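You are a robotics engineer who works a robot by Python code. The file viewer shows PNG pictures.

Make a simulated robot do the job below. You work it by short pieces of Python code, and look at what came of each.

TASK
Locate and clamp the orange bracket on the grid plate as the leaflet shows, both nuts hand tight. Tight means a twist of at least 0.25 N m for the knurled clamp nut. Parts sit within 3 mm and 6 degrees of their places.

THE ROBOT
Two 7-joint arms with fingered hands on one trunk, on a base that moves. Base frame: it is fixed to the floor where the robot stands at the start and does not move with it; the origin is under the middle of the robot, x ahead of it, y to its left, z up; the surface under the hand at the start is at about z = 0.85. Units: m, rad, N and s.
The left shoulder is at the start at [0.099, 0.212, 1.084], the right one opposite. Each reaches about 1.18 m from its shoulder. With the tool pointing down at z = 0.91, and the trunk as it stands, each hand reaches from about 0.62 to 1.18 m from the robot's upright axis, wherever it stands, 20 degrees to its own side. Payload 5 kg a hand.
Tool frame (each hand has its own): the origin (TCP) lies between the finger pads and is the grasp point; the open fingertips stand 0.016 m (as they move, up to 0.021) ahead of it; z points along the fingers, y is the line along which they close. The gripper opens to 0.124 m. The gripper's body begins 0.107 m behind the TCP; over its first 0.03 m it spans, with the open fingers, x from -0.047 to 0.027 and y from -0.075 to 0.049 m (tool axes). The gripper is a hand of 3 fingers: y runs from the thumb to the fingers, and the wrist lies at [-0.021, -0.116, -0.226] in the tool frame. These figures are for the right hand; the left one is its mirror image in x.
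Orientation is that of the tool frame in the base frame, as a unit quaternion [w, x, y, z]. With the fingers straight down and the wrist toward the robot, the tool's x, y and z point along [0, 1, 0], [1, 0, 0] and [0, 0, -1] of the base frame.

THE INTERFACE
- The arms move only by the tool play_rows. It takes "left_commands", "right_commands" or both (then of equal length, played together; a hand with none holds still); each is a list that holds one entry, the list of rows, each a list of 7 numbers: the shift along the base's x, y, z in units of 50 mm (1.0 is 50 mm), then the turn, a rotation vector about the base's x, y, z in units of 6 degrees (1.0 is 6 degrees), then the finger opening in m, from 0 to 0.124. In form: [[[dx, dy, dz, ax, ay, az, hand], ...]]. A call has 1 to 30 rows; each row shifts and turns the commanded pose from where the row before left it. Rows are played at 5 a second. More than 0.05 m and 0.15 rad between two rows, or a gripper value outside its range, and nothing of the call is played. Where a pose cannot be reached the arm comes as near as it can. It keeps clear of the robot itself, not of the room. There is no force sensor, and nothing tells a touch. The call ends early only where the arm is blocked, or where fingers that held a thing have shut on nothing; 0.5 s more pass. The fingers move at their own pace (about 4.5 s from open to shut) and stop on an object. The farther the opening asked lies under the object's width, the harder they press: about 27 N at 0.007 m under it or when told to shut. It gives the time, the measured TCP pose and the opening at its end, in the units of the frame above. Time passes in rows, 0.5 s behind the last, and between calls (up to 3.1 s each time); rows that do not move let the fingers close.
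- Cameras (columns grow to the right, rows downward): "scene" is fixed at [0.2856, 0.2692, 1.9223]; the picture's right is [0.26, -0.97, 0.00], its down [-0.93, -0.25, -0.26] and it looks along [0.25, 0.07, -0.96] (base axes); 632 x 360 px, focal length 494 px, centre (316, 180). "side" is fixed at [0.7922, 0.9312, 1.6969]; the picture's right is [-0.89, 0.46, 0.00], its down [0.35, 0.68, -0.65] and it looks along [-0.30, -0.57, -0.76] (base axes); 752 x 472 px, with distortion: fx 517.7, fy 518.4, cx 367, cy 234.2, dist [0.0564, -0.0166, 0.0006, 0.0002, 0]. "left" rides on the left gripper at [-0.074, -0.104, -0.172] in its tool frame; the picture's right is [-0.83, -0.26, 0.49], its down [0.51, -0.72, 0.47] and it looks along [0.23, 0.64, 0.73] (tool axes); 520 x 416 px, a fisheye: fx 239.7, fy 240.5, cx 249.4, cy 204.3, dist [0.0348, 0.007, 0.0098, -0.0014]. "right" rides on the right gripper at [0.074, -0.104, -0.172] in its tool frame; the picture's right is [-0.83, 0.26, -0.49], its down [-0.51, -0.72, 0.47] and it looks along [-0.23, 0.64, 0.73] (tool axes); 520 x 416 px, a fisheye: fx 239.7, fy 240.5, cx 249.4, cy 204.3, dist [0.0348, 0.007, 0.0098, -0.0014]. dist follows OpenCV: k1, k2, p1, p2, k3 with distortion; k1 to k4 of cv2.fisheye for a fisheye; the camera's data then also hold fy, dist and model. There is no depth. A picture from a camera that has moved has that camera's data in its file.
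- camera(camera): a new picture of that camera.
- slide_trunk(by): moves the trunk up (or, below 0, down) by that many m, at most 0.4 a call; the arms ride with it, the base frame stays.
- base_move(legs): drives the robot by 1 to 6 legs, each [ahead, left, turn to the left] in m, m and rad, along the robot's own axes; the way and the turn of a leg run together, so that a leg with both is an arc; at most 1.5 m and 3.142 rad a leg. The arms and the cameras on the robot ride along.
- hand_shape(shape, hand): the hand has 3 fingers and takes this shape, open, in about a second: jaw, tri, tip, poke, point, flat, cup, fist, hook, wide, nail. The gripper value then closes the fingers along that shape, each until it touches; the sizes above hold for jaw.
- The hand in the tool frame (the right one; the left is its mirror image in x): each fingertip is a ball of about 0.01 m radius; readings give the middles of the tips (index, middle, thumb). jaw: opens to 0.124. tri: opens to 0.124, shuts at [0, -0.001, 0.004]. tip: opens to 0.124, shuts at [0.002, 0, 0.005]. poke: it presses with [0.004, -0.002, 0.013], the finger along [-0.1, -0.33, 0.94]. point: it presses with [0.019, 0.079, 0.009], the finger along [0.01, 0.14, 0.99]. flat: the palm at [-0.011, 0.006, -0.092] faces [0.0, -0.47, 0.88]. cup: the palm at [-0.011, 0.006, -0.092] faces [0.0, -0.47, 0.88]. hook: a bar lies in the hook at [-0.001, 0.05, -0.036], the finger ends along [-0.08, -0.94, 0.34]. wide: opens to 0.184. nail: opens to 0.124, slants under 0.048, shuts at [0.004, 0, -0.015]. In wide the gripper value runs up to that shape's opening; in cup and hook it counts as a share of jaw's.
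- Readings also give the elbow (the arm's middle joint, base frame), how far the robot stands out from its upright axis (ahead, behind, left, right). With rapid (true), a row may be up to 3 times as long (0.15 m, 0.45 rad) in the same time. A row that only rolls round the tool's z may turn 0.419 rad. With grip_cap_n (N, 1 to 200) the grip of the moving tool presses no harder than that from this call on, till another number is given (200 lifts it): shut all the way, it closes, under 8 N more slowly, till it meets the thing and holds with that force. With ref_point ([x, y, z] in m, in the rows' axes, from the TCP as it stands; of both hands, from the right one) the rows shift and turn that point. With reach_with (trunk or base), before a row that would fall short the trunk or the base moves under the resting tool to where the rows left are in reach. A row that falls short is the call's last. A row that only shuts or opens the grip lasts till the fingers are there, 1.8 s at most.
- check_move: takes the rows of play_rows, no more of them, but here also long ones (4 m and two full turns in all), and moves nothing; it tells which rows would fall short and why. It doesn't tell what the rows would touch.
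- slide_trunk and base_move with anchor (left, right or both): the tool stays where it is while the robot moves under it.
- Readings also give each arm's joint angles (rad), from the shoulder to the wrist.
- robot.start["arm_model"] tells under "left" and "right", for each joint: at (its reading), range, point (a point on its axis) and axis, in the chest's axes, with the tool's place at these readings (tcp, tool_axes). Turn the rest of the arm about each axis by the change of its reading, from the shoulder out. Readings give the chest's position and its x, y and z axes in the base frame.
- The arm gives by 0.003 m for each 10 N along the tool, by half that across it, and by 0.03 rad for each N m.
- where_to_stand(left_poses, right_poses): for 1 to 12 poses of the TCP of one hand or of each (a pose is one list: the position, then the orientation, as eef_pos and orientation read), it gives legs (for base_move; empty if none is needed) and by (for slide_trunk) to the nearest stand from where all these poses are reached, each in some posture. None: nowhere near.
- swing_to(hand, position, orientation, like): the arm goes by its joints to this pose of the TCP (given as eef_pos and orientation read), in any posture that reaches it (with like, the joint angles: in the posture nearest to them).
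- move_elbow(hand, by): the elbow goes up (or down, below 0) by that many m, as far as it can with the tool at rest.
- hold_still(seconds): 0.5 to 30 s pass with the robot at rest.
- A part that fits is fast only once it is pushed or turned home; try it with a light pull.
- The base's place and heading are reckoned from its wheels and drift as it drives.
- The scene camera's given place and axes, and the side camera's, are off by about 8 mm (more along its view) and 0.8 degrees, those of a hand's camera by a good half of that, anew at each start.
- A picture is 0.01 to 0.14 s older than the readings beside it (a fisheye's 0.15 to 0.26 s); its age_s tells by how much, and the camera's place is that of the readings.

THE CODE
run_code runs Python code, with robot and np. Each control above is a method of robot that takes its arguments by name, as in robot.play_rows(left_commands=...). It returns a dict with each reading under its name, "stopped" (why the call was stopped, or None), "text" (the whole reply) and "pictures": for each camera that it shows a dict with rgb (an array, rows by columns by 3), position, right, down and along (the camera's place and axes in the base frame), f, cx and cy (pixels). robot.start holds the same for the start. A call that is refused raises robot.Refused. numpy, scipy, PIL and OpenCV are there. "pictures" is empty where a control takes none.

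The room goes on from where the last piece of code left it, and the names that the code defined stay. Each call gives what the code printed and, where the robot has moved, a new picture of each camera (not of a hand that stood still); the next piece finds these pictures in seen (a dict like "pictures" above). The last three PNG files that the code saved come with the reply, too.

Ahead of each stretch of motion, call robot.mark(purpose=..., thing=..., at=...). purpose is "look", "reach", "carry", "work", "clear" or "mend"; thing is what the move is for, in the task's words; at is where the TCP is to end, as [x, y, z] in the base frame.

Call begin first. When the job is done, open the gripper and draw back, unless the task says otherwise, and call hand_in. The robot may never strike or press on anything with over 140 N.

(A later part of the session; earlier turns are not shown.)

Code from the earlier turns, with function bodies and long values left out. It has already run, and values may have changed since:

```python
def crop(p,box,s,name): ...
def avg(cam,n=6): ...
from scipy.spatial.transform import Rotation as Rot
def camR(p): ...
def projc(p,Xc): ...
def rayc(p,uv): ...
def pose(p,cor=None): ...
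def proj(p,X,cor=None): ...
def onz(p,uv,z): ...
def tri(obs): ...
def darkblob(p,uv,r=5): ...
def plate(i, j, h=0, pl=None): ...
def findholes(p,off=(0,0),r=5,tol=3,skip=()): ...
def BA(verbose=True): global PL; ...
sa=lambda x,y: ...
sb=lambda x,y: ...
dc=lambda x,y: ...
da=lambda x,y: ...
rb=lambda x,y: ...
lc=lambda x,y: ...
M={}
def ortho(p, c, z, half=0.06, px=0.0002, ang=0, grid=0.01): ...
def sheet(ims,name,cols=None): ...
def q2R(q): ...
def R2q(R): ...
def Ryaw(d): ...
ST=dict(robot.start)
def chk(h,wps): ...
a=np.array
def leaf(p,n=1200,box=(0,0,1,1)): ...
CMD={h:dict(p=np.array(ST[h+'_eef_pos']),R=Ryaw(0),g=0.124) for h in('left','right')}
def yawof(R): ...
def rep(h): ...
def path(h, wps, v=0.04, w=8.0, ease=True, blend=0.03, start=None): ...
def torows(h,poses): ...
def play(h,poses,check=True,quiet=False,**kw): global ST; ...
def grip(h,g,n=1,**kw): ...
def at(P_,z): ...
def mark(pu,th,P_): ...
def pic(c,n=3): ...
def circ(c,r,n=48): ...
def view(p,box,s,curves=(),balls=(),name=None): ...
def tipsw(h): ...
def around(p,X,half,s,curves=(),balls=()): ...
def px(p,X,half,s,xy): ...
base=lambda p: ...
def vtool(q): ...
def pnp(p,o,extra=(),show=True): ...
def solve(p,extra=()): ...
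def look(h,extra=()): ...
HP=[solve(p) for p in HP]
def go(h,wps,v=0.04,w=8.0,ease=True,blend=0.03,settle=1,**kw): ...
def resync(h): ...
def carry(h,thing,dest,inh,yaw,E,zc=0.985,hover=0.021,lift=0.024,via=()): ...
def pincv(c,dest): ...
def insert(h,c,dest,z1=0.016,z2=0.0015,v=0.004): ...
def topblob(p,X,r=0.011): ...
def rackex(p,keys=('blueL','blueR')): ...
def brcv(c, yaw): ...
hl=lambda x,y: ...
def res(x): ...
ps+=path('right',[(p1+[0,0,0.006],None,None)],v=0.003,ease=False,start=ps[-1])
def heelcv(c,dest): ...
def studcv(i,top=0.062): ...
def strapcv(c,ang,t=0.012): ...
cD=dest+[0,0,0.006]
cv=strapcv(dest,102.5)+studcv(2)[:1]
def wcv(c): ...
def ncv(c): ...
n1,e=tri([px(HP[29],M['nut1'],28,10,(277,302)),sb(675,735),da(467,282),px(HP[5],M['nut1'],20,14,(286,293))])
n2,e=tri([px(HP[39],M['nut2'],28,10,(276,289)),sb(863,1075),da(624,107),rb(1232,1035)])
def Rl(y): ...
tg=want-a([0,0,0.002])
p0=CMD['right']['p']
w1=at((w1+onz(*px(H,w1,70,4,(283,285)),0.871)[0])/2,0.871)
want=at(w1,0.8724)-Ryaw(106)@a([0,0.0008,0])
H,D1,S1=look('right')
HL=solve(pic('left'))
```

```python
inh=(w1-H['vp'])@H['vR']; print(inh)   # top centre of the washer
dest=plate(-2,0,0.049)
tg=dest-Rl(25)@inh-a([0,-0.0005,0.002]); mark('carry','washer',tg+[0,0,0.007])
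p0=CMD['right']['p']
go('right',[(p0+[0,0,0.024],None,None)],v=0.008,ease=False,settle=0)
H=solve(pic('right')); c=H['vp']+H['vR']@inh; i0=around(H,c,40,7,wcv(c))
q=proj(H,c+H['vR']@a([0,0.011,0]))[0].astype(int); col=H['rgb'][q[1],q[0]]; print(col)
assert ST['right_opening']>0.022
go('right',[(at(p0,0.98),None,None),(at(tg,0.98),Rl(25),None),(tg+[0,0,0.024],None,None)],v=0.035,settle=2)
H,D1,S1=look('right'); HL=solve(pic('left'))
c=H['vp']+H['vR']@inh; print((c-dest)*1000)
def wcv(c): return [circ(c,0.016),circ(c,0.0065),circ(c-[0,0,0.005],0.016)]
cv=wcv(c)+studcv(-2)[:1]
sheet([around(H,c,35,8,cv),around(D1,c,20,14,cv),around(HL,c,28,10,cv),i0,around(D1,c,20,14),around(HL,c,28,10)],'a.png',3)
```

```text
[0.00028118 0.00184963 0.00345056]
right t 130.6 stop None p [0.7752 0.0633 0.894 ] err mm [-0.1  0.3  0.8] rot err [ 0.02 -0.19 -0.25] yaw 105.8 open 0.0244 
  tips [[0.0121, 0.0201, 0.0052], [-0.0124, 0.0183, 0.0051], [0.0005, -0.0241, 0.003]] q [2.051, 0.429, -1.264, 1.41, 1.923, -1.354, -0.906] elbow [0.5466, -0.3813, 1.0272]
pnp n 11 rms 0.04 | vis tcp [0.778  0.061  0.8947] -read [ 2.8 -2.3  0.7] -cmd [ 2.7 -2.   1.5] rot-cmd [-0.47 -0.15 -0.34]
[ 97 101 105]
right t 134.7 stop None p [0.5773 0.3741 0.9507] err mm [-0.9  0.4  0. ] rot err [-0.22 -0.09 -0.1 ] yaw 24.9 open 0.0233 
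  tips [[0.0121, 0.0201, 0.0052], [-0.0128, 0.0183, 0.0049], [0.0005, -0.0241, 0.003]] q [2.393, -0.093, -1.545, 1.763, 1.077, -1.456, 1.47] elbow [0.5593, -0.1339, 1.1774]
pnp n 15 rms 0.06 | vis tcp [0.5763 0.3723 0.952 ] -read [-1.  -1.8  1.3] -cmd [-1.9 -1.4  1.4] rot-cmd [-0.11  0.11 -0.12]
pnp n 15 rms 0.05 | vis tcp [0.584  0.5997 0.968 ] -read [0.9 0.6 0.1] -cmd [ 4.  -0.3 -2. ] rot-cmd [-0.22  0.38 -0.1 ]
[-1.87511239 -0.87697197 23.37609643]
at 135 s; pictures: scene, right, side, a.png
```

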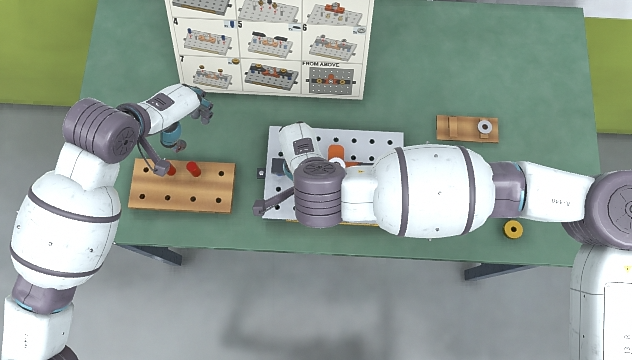

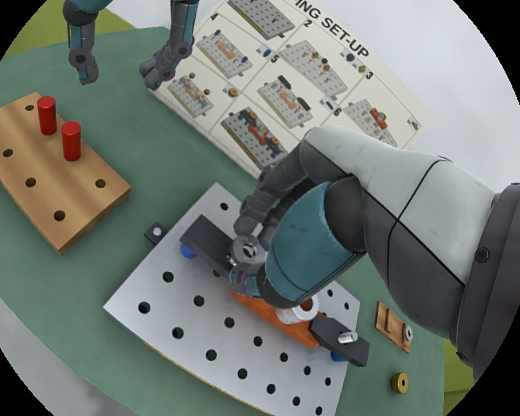

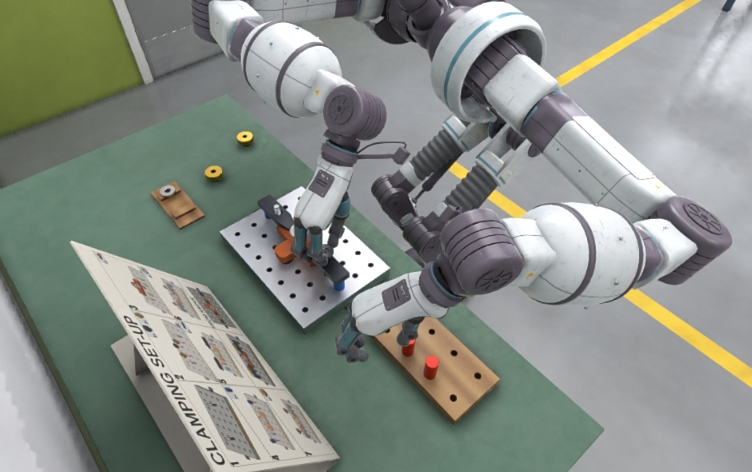

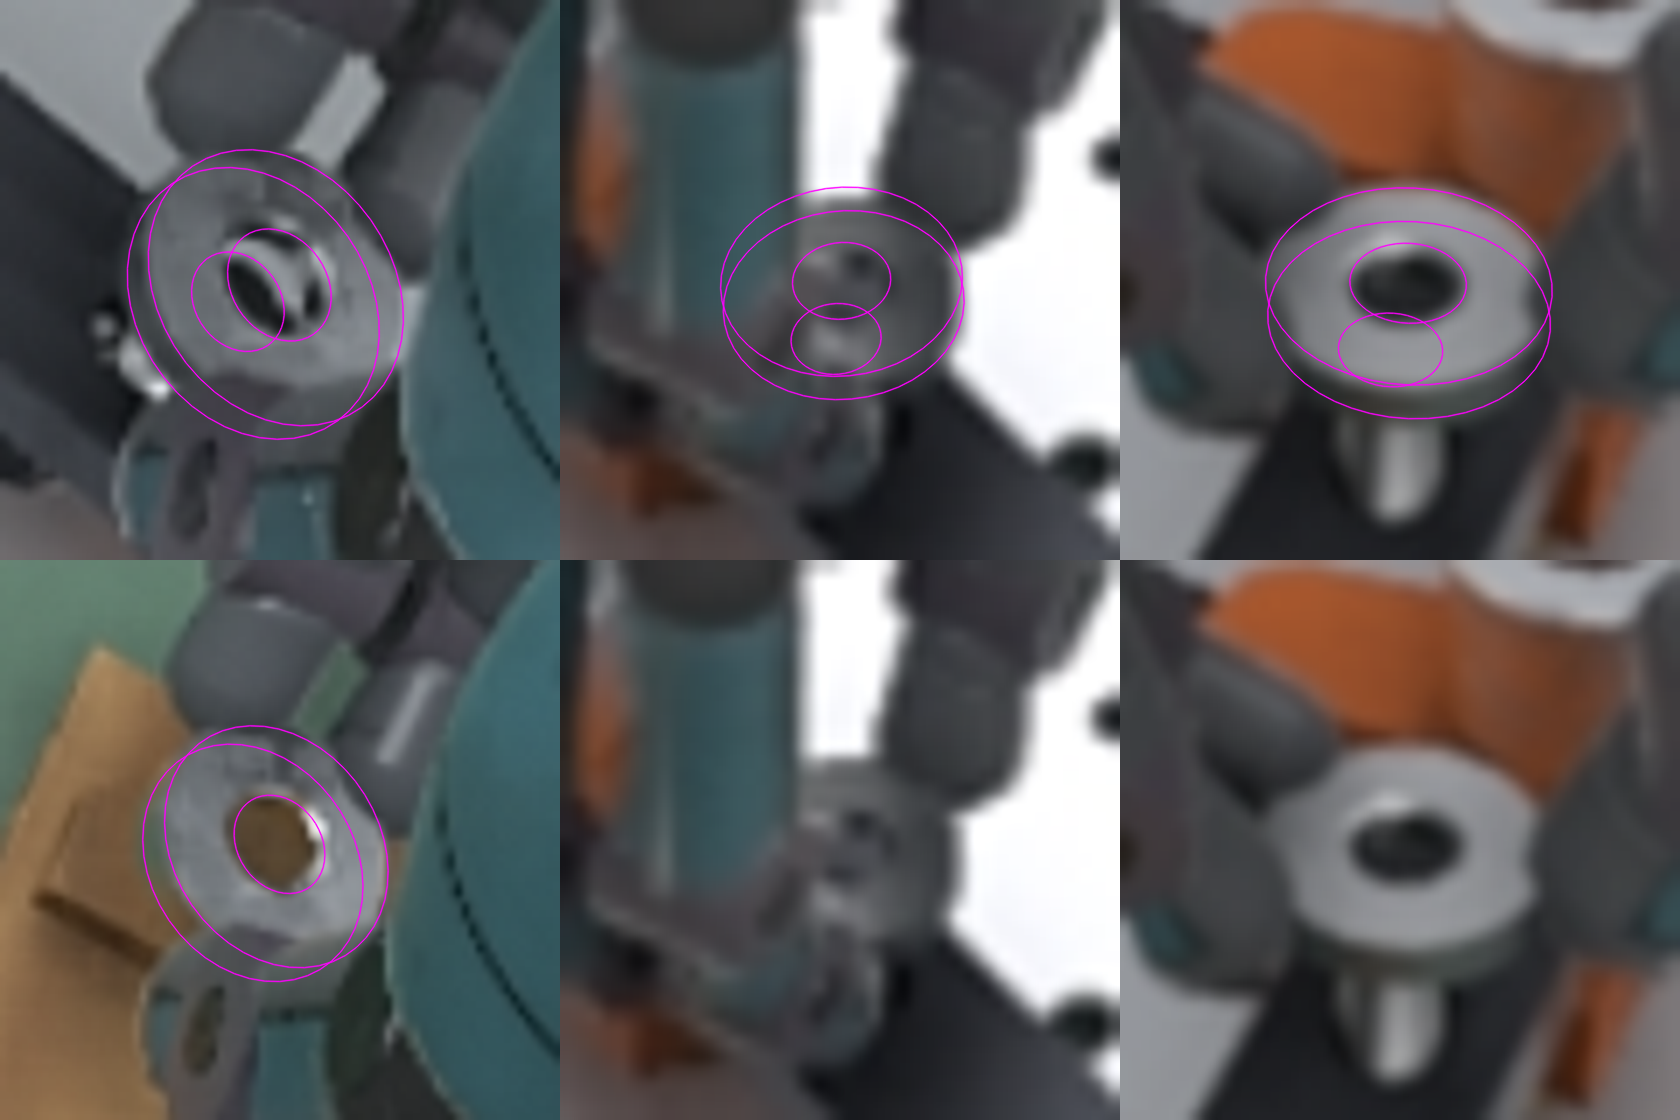

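```python
X,e=tri([px(H,c,35,8,(276,279)),px(HL,c,28,10,(286,283))]); print((X-c)*1000,e)
c=X; inh=(c-H['vp'])@H['vR']; print((c-dest)*1000)
insert('right',c,dest,z1=0.021,z2=0.008,v=0.003)
H,D1,S1=look('right'); HL=solve(pic('left'))
c=H['vp']+H['vR']@inh; print((c-dest)*1000)
cv=wcv(c)+studcv(-2)[:1]
sheet([around(H,c,35,8,cv),around(D1,c,20,14,cv),around(HL,c,40,7,cv)],'a.png',3)
```

```text
[-0.30065614  0.78361076  0.57866117] [ 0.06 -0.04  0.05  0.07]
[-2.17576854 -0.09336121 23.9547576 ]
right t 136.5 stop None p [0.5778 0.374  0.9337] err mm [-2.5  0.2 -1. ] rot err [-0.12 -0.15  0.  ] yaw 25.0 open 0.0233 
  tips [[0.0121, 0.0201, 0.0052], [-0.0128, 0.0183, 0.0049], [0.0005, -0.0241, 0.003]] q [2.386, -0.093, -1.569, 1.765, 1.063, -1.436, 1.482] elbow [0.5644, -0.1331, 1.1711]
pnp n 16 rms 0.07 | vis tcp [0.5781 0.3725 0.9356] -read [ 0.3 -1.5  1.9] -cmd [-2.3 -1.3  0.9] rot-cmd [-0.07  0.19 -0.11]
pnp n 14 rms 0.06 | vis tcp [0.5841 0.5995 0.9681] -read [1.2 0.2 0.2] -cmd [ 4.1 -0.5 -1.9] rot-cmd [-0.22  0.36 -0.1 ]
[-0.38385123  0.10403826  7.5432508 ]
at 137 s; pictures: scene, right, side, a.png
```

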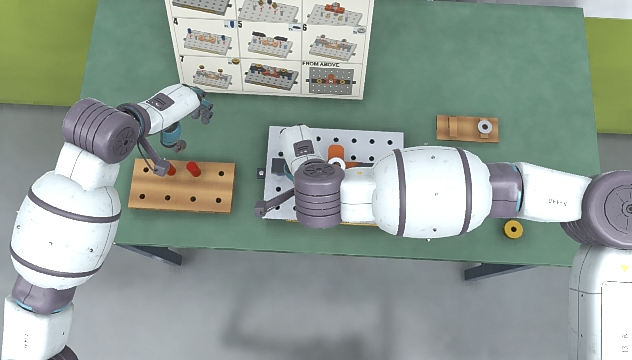

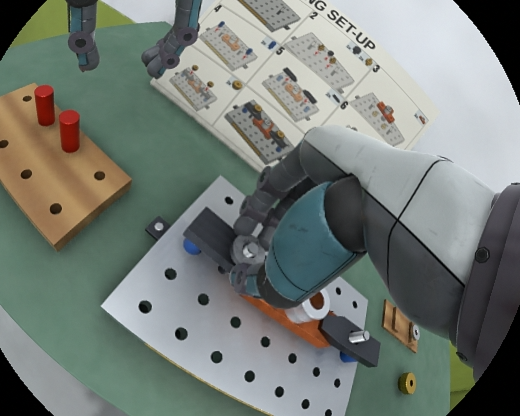

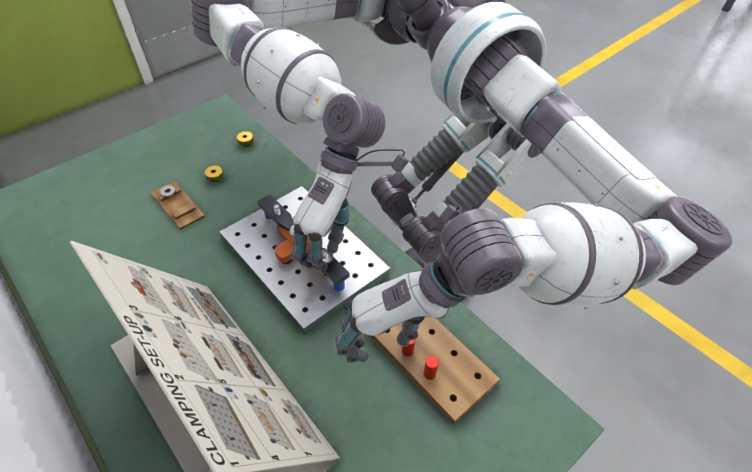

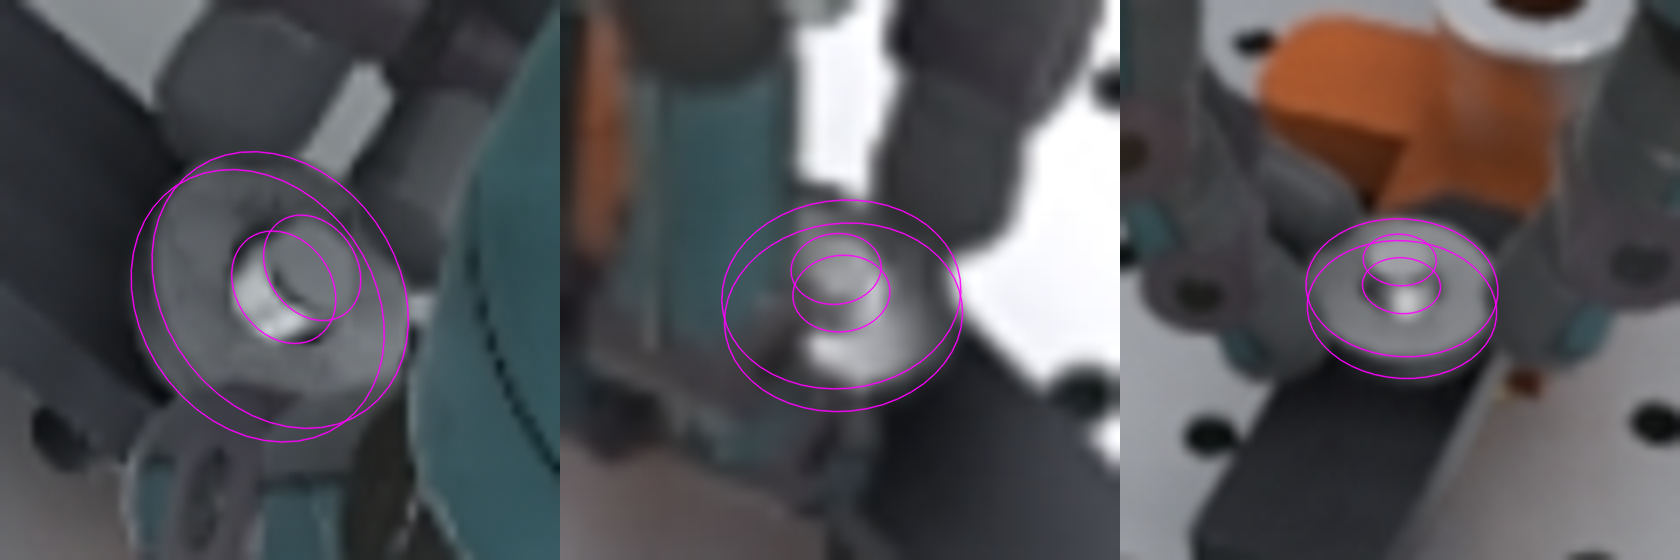

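```python
mark('clear','washer',at(CMD['right']['p'],0.975))
grip('right',0.043)
Hw=HP[-3]; print(Hw['vp'])
w2=at((onz(Hw,(230.3,329.3),0.871)[0]+M['w2'])/2,0.871); print(onz(Hw,(230.3,329.3),0.871),M['w2'])
want=at(w2,0.8742)-Ryaw(106)@a([0,0.0015,0]); tg=want-a([0.0015,-0.0016,0.002]); p0=CMD['right']['p']
mark('reach','washer',tg)
go('right',[(at(p0,0.98),None,None),(at(tg,0.97),Rl(106),0.043),(tg+[0,0,0.012],None,None)],settle=2)
H,D1,S1=look('right'); HL=solve(pic('left'))
cv=wcv(dest)+strapcv(plate(-2,0,0.032),-77.5)[:2]
sheet([around(S1,dest,35,8,cv),around(HL,dest,56,5,cv),around(H,w2,70,4,wcv(w2)),around(S1,w2,35,8,wcv(w2),tipsw('right'))],'a.png',2)
```

```text
right t 138.1 stop None p [0.5779 0.3739 0.9339] err mm [-2.4  0.1 -0.8] rot err [-0.12 -0.15  0.  ] yaw 25.0 open 0.0423 
  tips [[0.0132, 0.0312, 0.0046], [-0.0138, 0.0314, 0.0055], [-0.0001, -0.0319, 0.0023]] q [2.386, -0.093, -1.569, 1.765, 1.065, -1.436, 1.482] elbow [0.5644, -0.1331, 1.1711]
[0.77756836 0.06007427 0.87439795]
[[ 0.79778813 -0.00373469  0.871     ]] [ 0.79716069 -0.00228825  0.87182418]
right t 141.8 stop None p [ 0.7954 -0.0027  0.8839] err mm [-1.   0.2 -0.3] rot err [-0.01  0.04 -0.13] yaw 105.9 open 0.0427 
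  tips [[0.0132, 0.0312, 0.0046], [-0.0138, 0.0314, 0.0055], [0.0005, -0.0322, 0.0033]] q [2.047, 0.506, -1.272, 1.374, 1.97, -1.388, -1.016] elbow [0.5309, -0.4133, 1.0292]
pnp n 8 rms 0.1 | vis tcp [ 0.7999 -0.0042  0.8853] -read [ 4.5 -1.5  1.4] -cmd [ 3.5 -1.4  1.1] rot-cmd [-0.21  0.03 -0.04]
pnp n 22 rms 0.05 | vis tcp [0.5845 0.5996 0.9679] -read [ 1.7  0.5 -0.3] -cmd [ 4.5 -0.4 -2.1] rot-cmd [-0.23  0.41 -0.12]
at 142 s; pictures: scene, right, side, a.png
```

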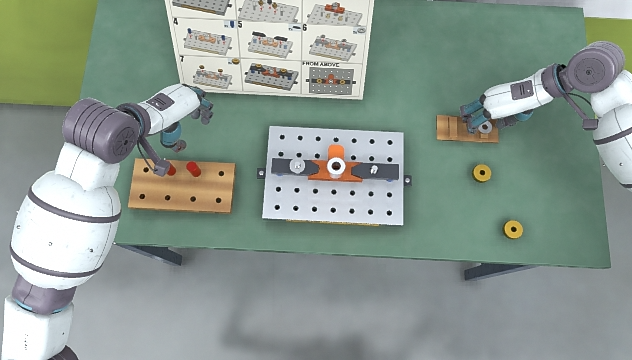

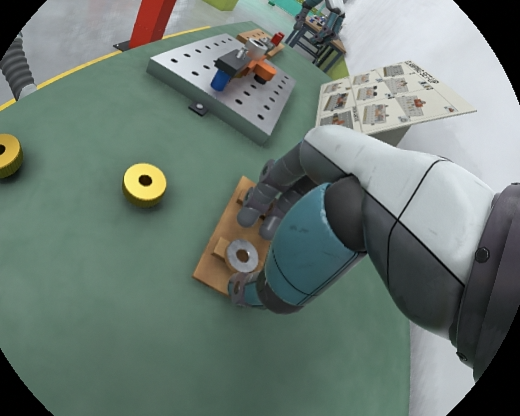

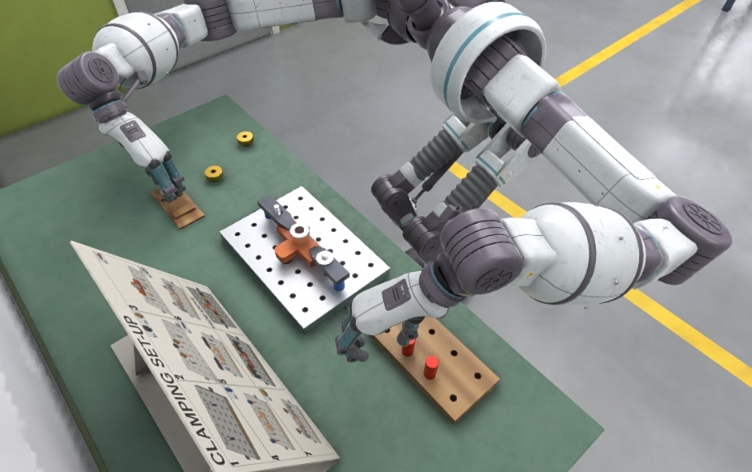

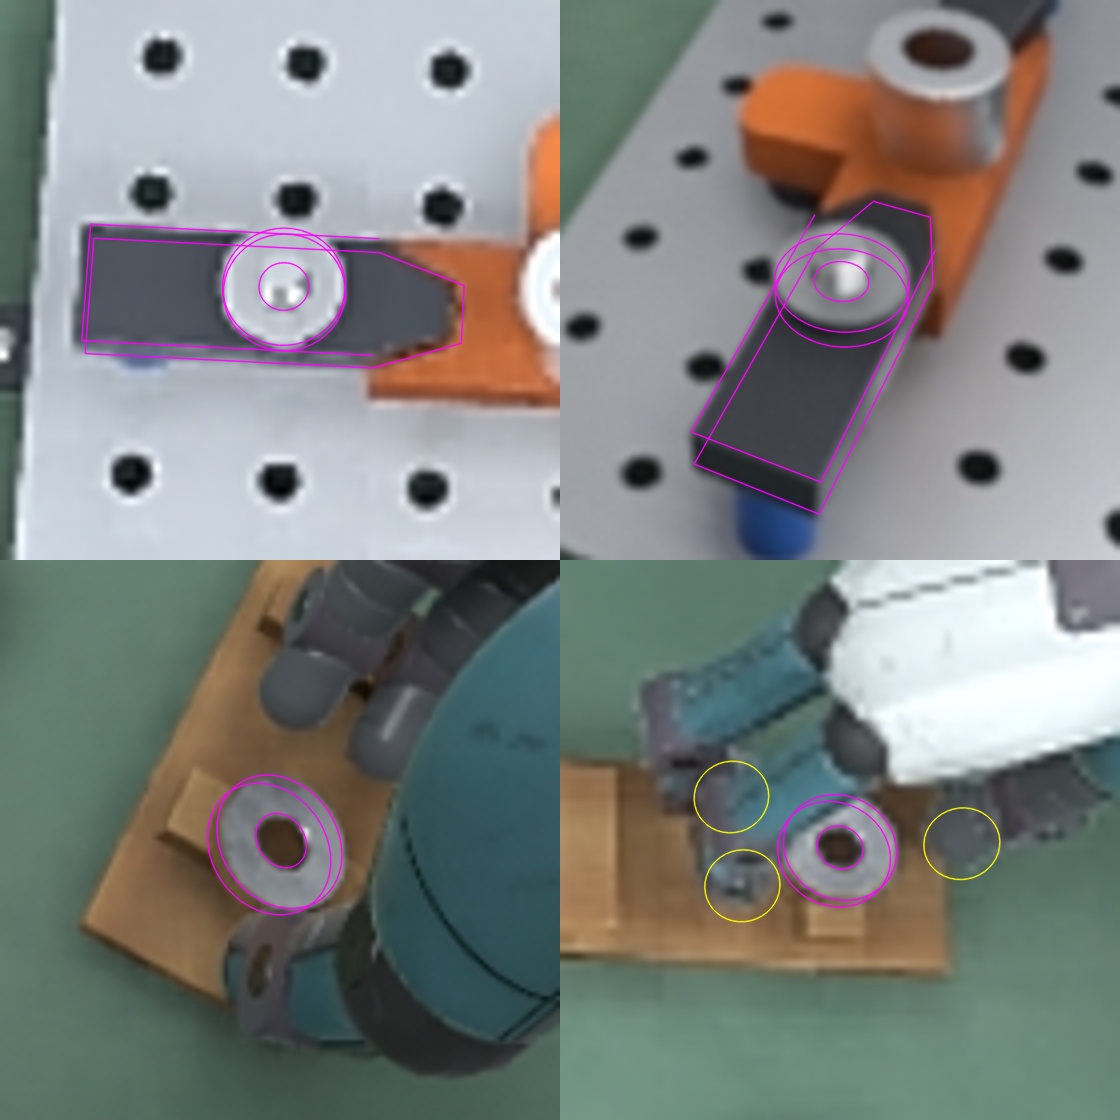

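```python
go('right',[(CMD['right']['p']+want-H['vp']-[0,0,0.002],None,0.040)],v=0.006,settle=0)
grip('right',0.0,grip_cap_n=9)
H,D1,S1=look('right'); print((H['vp']-want)*1000)
inh=(w2-H['vp'])@H['vR']; print(inh); i0=around(H,w2,40,7,wcv(w2))
assert ST['right_opening']>0.022 and H['vp'][2]<0.876
dest=plate(2,0,0.050)
tg=dest-Rl(25)@inh-a([-0.001,-0.001,0.002]); mark('carry','washer',tg+[0,0,0.007])
p0=CMD['right']['p']
ps=path('right',[(p0+[0,0,0.016],None,None)],v=0.008,ease=False)
ps+=path('right',[(at(p0,0.97),None,None),(at(tg,0.975),Rl(25),None),(tg+[0,0,0.023],None,None)],v=0.035,start=ps[-1])
play('right',ps+ps[-1:]*2)
H,D1,S1=look('right'); HL=solve(pic('left'))
c=H['vp']+H['vR']@inh; print((c-dest)*1000)
def wcv(c): return [circ(c,0.016),circ(c,0.0065),circ(c-[0,0,0.006],0.016)]
cv=wcv(c)+studcv(2)[:1]
sheet([around(H,c,35,8,cv),around(D1,c,20,14,cv),around(HL,c,20,14,cv),i0,around(D1,c,20,14),around(HL,c,20,14)],'a.png',3)
```

```text
right t 143.1 stop None p [ 0.7934 -0.0026  0.8734] err mm [-1.   0.5  2.3] rot err [-0.09 -0.2  -0.13] yaw 105.9 open 0.0397 
  tips [[0.0127, 0.0301, 0.005], [-0.0132, 0.0304, 0.0049], [0.0006, -0.0315, 0.003]] q [2.033, 0.51, -1.274, 1.381, 1.958, -1.381, -1.018] elbow [0.5298, -0.4153, 1.0203]
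right t 144.6 stop None p [ 0.795  -0.003   0.8735] err mm [0.6 0.1 2.4] rot err [-0.2  -0.22 -0.13] yaw 105.9 open 0.0209 
  tips [[0.0131, 0.0187, 0.0053], [-0.0125, 0.0185, 0.0055], [-0.0002, -0.0249, 0.005]] q [2.035, 0.51, -1.274, 1.382, 1.957, -1.381, -1.018] elbow [0.5298, -0.4153, 1.0203]
pnp n 7 rms 0.2 | vis tcp [ 0.7981 -0.0048  0.88  ] -read [ 3.1 -1.8  6.5] -cmd [ 3.7 -1.8  8.9] rot-cmd [ 0.21 -1.98 -0.02]
[ 0.19796079 -0.38749838  5.77750275]
[0.00039183 0.00163533 0.00902708]
Traceback (most recent call last):
  File "code59", line 6, in <module>
    assert ST['right_opening']>0.022 and H['vp'][2]<0.876
           ^^^^^^^^^^^^^^^^^^^^^^^^^^^^^^^^^^^^^^^^^^^^^^
AssertionError
at 145 s; pictures: scene, right, side
```

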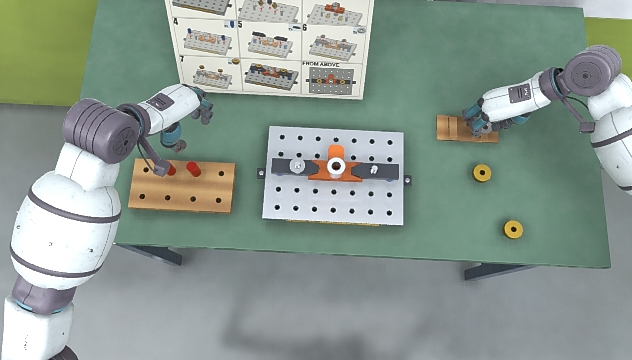

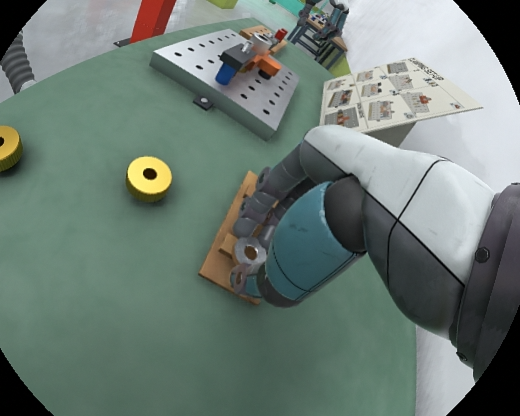

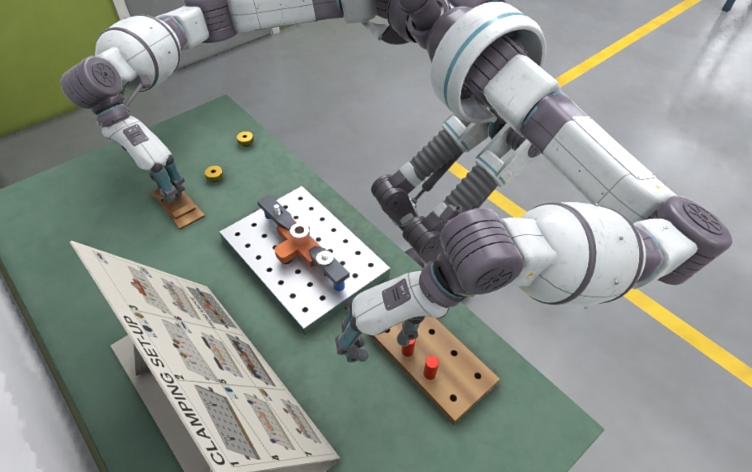

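```python
sheet([view(Hw,(210,210,290,290),7),view(H,(210,210,290,290),7),around(S1,w2,28,10,wcv(w2))],'a.png',3)
```

```text
at 145 s; pictures: a.png
```

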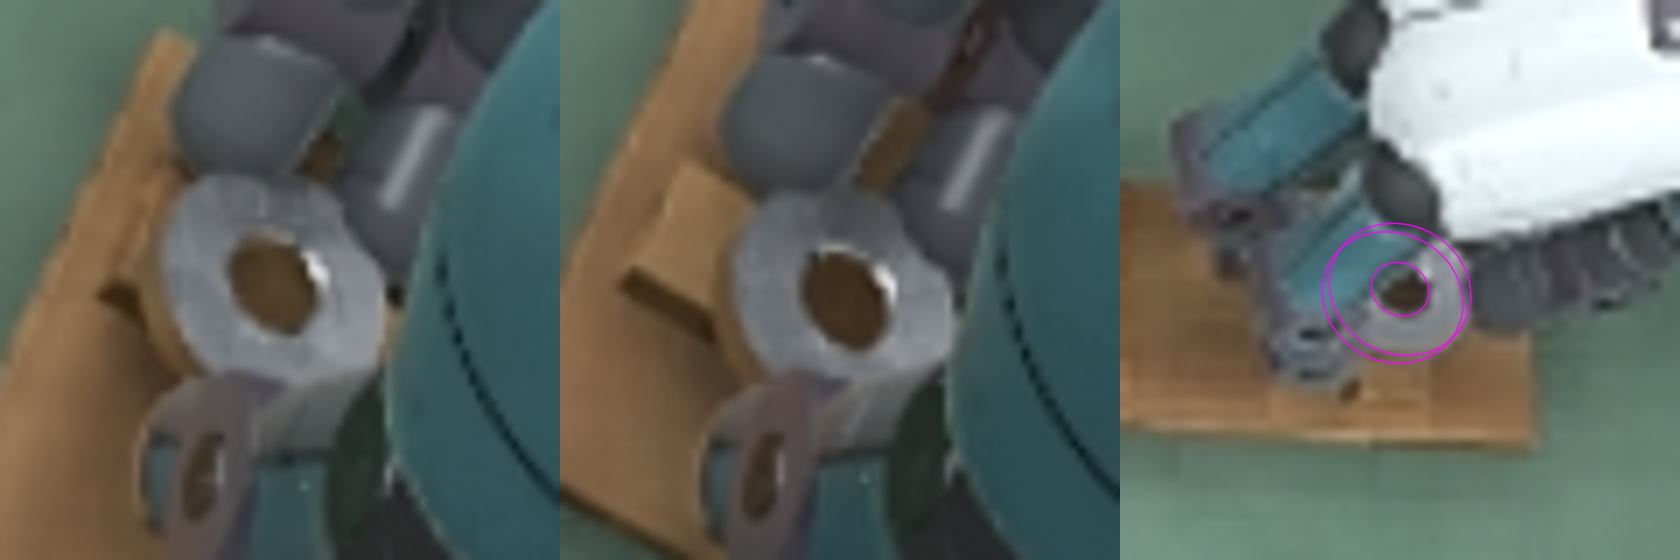

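```python
HP.pop()
inh=a([-0.0003,0.0003,0.0035])
dest=plate(2,0,0.050)
tg=dest-Rl(25)@inh-a([-0.001,-0.001,0.002]); mark('carry','washer',tg+[0,0,0.007])
p0=CMD['right']['p']
ps=path('right',[(p0+[0,0,0.024],None,None)],v=0.008,ease=False)
ps+=path('right',[(at(p0,0.97),None,None),(at(tg,0.975),Rl(25),None),(tg+[0,0,0.023],None,None)],v=0.035,start=ps[-1])
play('right',ps+ps[-1:]*2)
H,D1,S1=look('right'); HL=solve(pic('left'))
c=H['vp']+H['vR']@inh; print((c-dest)*1000)
def wcv(c): return [circ(c,0.016),circ(c,0.0065),circ(c-[0,0,0.006],0.016)]
cv=wcv(c)+studcv(2)[:1]
sheet([around(H,c,35,8,cv),around(D1,c,20,14,cv),around(HL,c,20,14,cv),around(H,c,35,8),around(D1,c,20,14),around(HL,c,20,14)],'a.png',3)
```

```text
right t 148.8 stop None p [0.6161 0.2191 0.9503] err mm [ 1.2 -0.1 -0.5] rot err [-0.03  0.2   0.01] yaw 25.0 open 0.0212 
  tips [[0.0115, 0.0176, 0.0047], [-0.0125, 0.0185, 0.0055], [-0.0009, -0.0241, 0.0041]] q [2.374, 0.244, -1.532, 2.012, 1.086, -1.421, 1.386] elbow [0.5632, -0.2926, 1.163]
pnp n 18 rms 0.07 | vis tcp [0.6155 0.2179 0.9513] -read [-0.6 -1.2  1. ] -cmd [ 0.5 -1.3  0.5] rot-cmd [ 0.06  0.59 -0.12]
pnp n 21 rms 0.06 | vis tcp [0.5847 0.5992 0.9681] -read [ 2.1 -0.3  0.1] -cmd [ 4.7 -0.8 -1.9] rot-cmd [-0.18  0.43 -0.14]
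[ 1.48013976 -0.3249057  21.5374953 ]
at 149 s; pictures: scene, right, side, a.png
```

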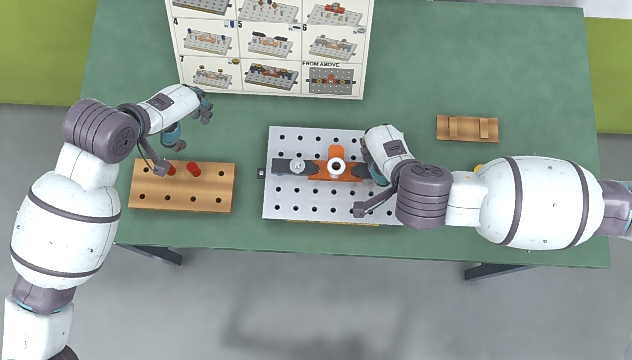

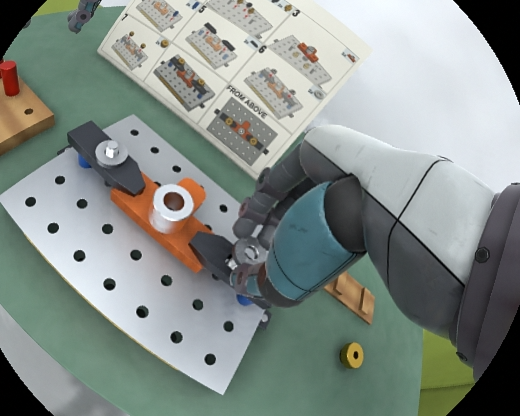

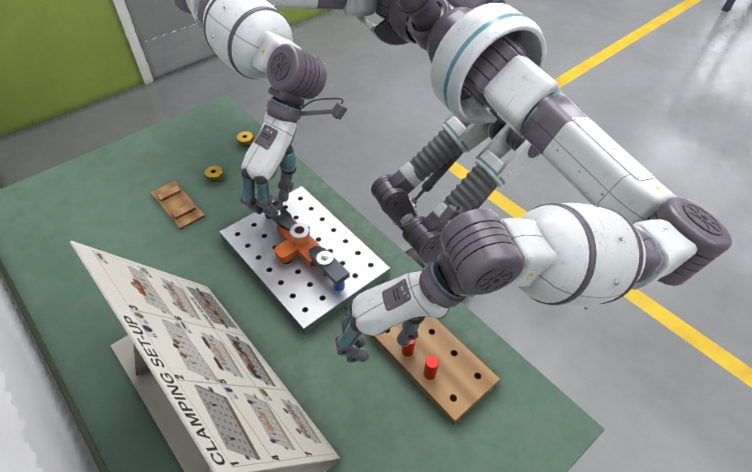

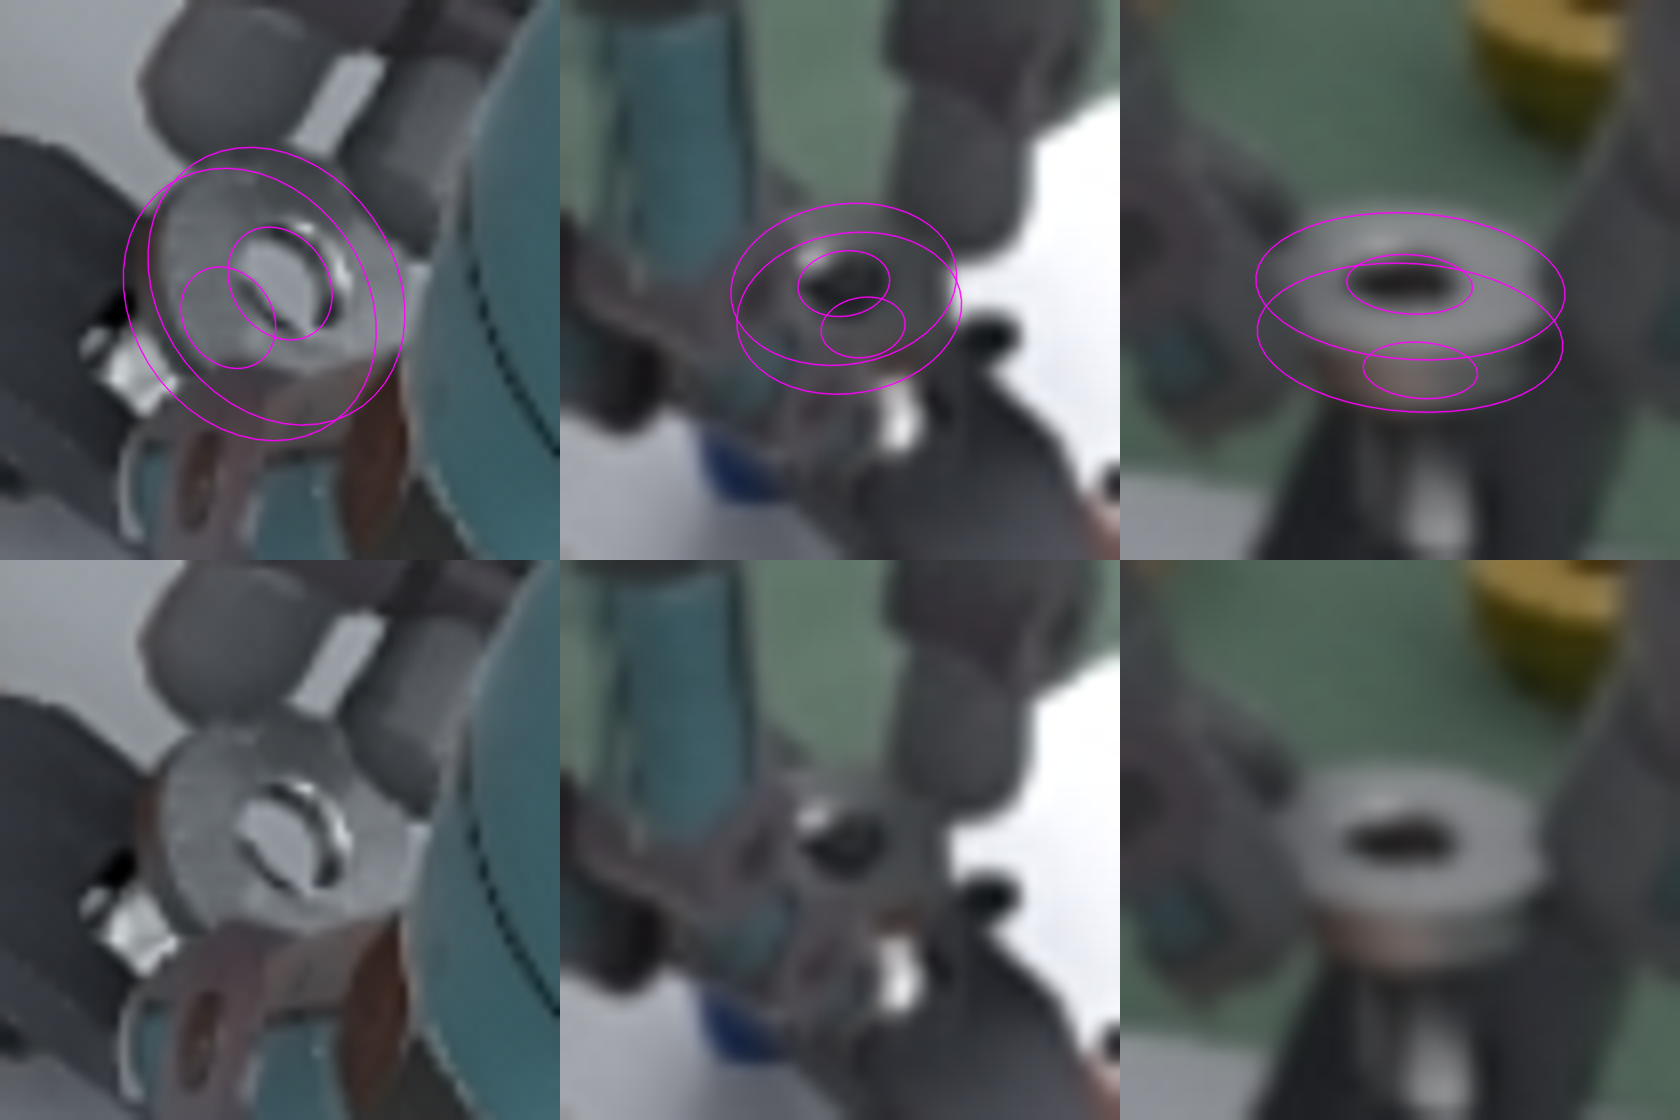

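```python
X,e=tri([px(H,c,35,8,(292,279)),px(HL,c,20,14,(283,276)),px(D1,c,20,14,(280,280))]); print((X-c)*1000,e)
c=X; inh=(c-H['vp'])@H['vR']; print((c-dest)*1000)
insert('right',c,dest,z1=0.021,z2=0.008,v=0.003)
H,D1,S1=look('right'); HL=solve(pic('left'))
c=H['vp']+H['vR']@inh; print((c-dest)*1000)
cv=wcv(c)+studcv(2)[:1]
sheet([around(H,c,35,8,cv),around(D1,c,20,14,cv),around(HL,c,28,10,cv)],'a.png',3)
```

```text
[ 0.84183079 -0.41241916  0.7087467 ] [-0.14  0.02  0.05 -0.12 -0.24  0.01]
[ 2.32197054 -0.73732485 22.246242  ]
right t 150.2 stop None p [0.6116 0.2197 0.9368] err mm [-1.  -0.2  0.3] rot err [-0.03  0.2   0.01] yaw 25.0 open 0.0215 
  tips [[0.0128, 0.0181, 0.0054], [-0.0125, 0.0185, 0.0055], [-0.0009, -0.0241, 0.0041]] q [2.358, 0.243, -1.553, 2.023, 1.059, -1.412, 1.405] elbow [0.5654, -0.2943, 1.1581]
pnp n 18 rms 0.08 | vis tcp [0.6124 0.219  0.9389] -read [ 0.8 -0.7  2.1] -cmd [-0.2 -0.9  2.4] rot-cmd [0.04 0.55 0.  ]
pnp n 21 rms 0.05 | vis tcp [0.5845 0.5997 0.9678] -read [ 1.6  0.6 -0.2] -cmd [ 4.5 -0.3 -2.2] rot-cmd [-0.22  0.44 -0.13]
[-0.73655236  0.39847016  9.81914994]
at 150 s; pictures: scene, right, side, a.png
```

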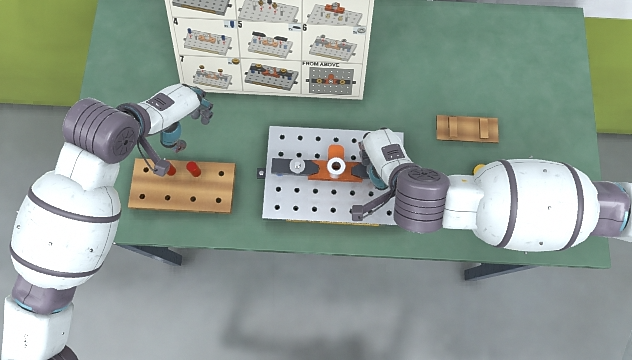

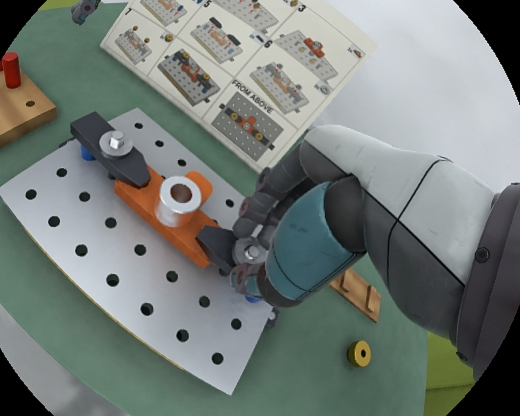

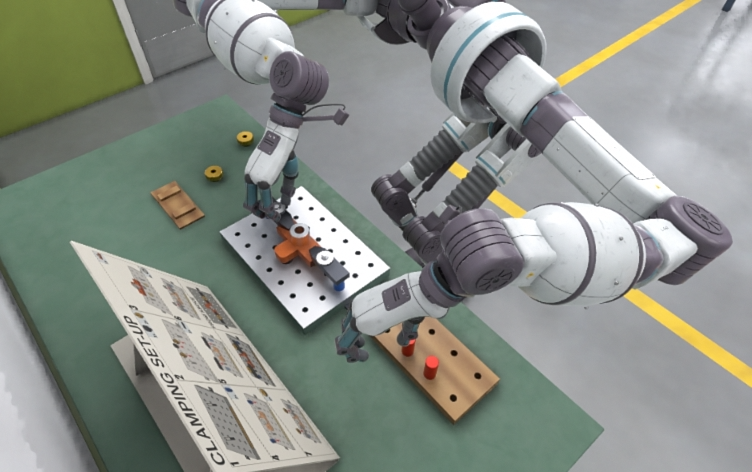

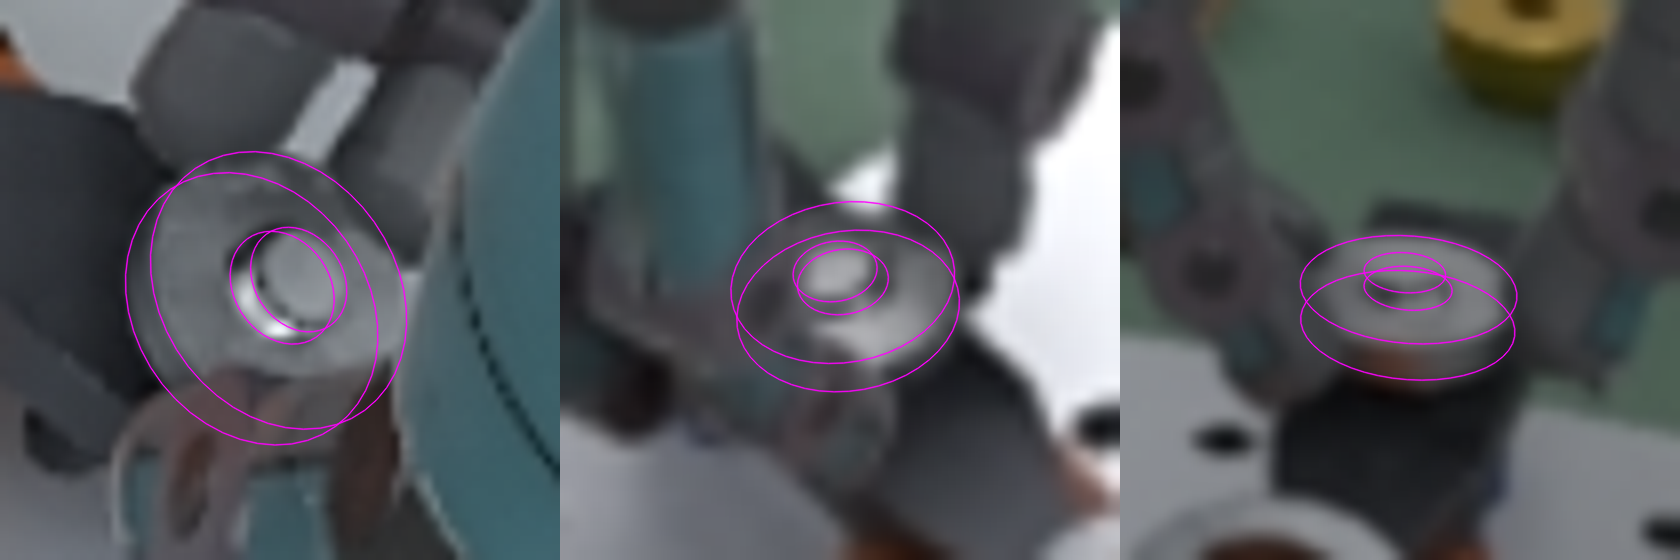

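```python
play('right',[dict(CMD['right'],p=CMD['right']['p']+[0.0004,0,-0.002])],quiet=True)
mark('clear','washer',at(CMD['right']['p'],0.97))
grip('right',0.045)
n1=a([0.6882,-0.0155,0.8715]); n2=a([0.5827,-0.1035,0.8715])
want=at(n1,0.8712); tg=want-a([0.001,-0.0012,0.002]); p0=CMD['right']['p']
print(chk('right',[(at(p0,0.97),25),(at(tg,0.95),90),(tg,90),(at(tg,0.99),90),(plate(0,0,0.11),150),(plate(-2,0,0.11),180),(plate(-2,0,0.08),180)]+[(plate(-2,0,0.075),y) for y in range(165,-60,-15)])['text'])
mark('reach','knurled clamp nut',tg)
go('right',[(at(p0,0.97),None,0.056),(at(tg,0.95),90,None),(tg+[0,0,0.018],None,None)],settle=2)
H,D1,S1=look('right'); HL=solve(pic('left'))
cv=wcv(dest)+strapcv(plate(2,0,0.032),102.5)[:2]
def ncv(c): return [circ(c,0.02),circ(c,0.006),circ(c-[0,0,0.014],0.02)]
sheet([around(S1,dest,35,8,cv),around(D1,dest,35,8,cv),around(H,n1,70,4,ncv(n1)),around(S1,n1,35,8,ncv(n1),tipsw('right'))],'a.png',2)
```

```text
right t 152.0 stop None p [0.6118 0.2209 0.934 ] err mm [-1.2  1.  -0.5] rot err [ 0.1  -0.02  0.01] yaw 25.0 open 0.0462 
  tips [[0.0126, 0.0328, 0.0045], [-0.0119, 0.0334, 0.0043], [-0.0002, -0.0335, 0.0039]] q [2.356, 0.243, -1.555, 2.025, 1.056, -1.412, 1.407] elbow [0.5653, -0.2928, 1.1582]
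every row is in reach
right fingertips at the last pose, as now bent (base frame): [[0.613, 0.359, 0.947], [0.595, 0.342, 0.948], [0.557, 0.398, 0.948]]
right t 155.0 stop None p [ 0.6881 -0.0137  0.8855] err mm [ 0.9  0.6 -1.7] rot err [-0.23 -0.23  0.11] yaw 90.1 open 0.0546 
  tips [[0.0123, 0.0372, 0.0045], [-0.012, 0.0368, 0.0037], [-0.0001, -0.0383, 0.0038]] q [2.114, 0.73, -1.398, 1.841, 1.836, -1.126, -0.518] elbow [0.4799, -0.5035, 1.0549]
pnp n 10 rms 0.06 | vis tcp [ 0.6901 -0.0166  0.8874] -read [ 2.  -2.9  1.9] -cmd [ 2.9 -2.3  0.2] rot-cmd [-0.35 -0.2  -0.14]
pnp n 22 rms 0.08 | vis tcp [0.5842 0.5998 0.968 ] -read [1.4 0.3 0.1] -cmd [ 4.2 -0.2 -2. ] rot-cmd [-0.22  0.35 -0.11]
at 155 s; pictures: scene, right, side, a.png
```

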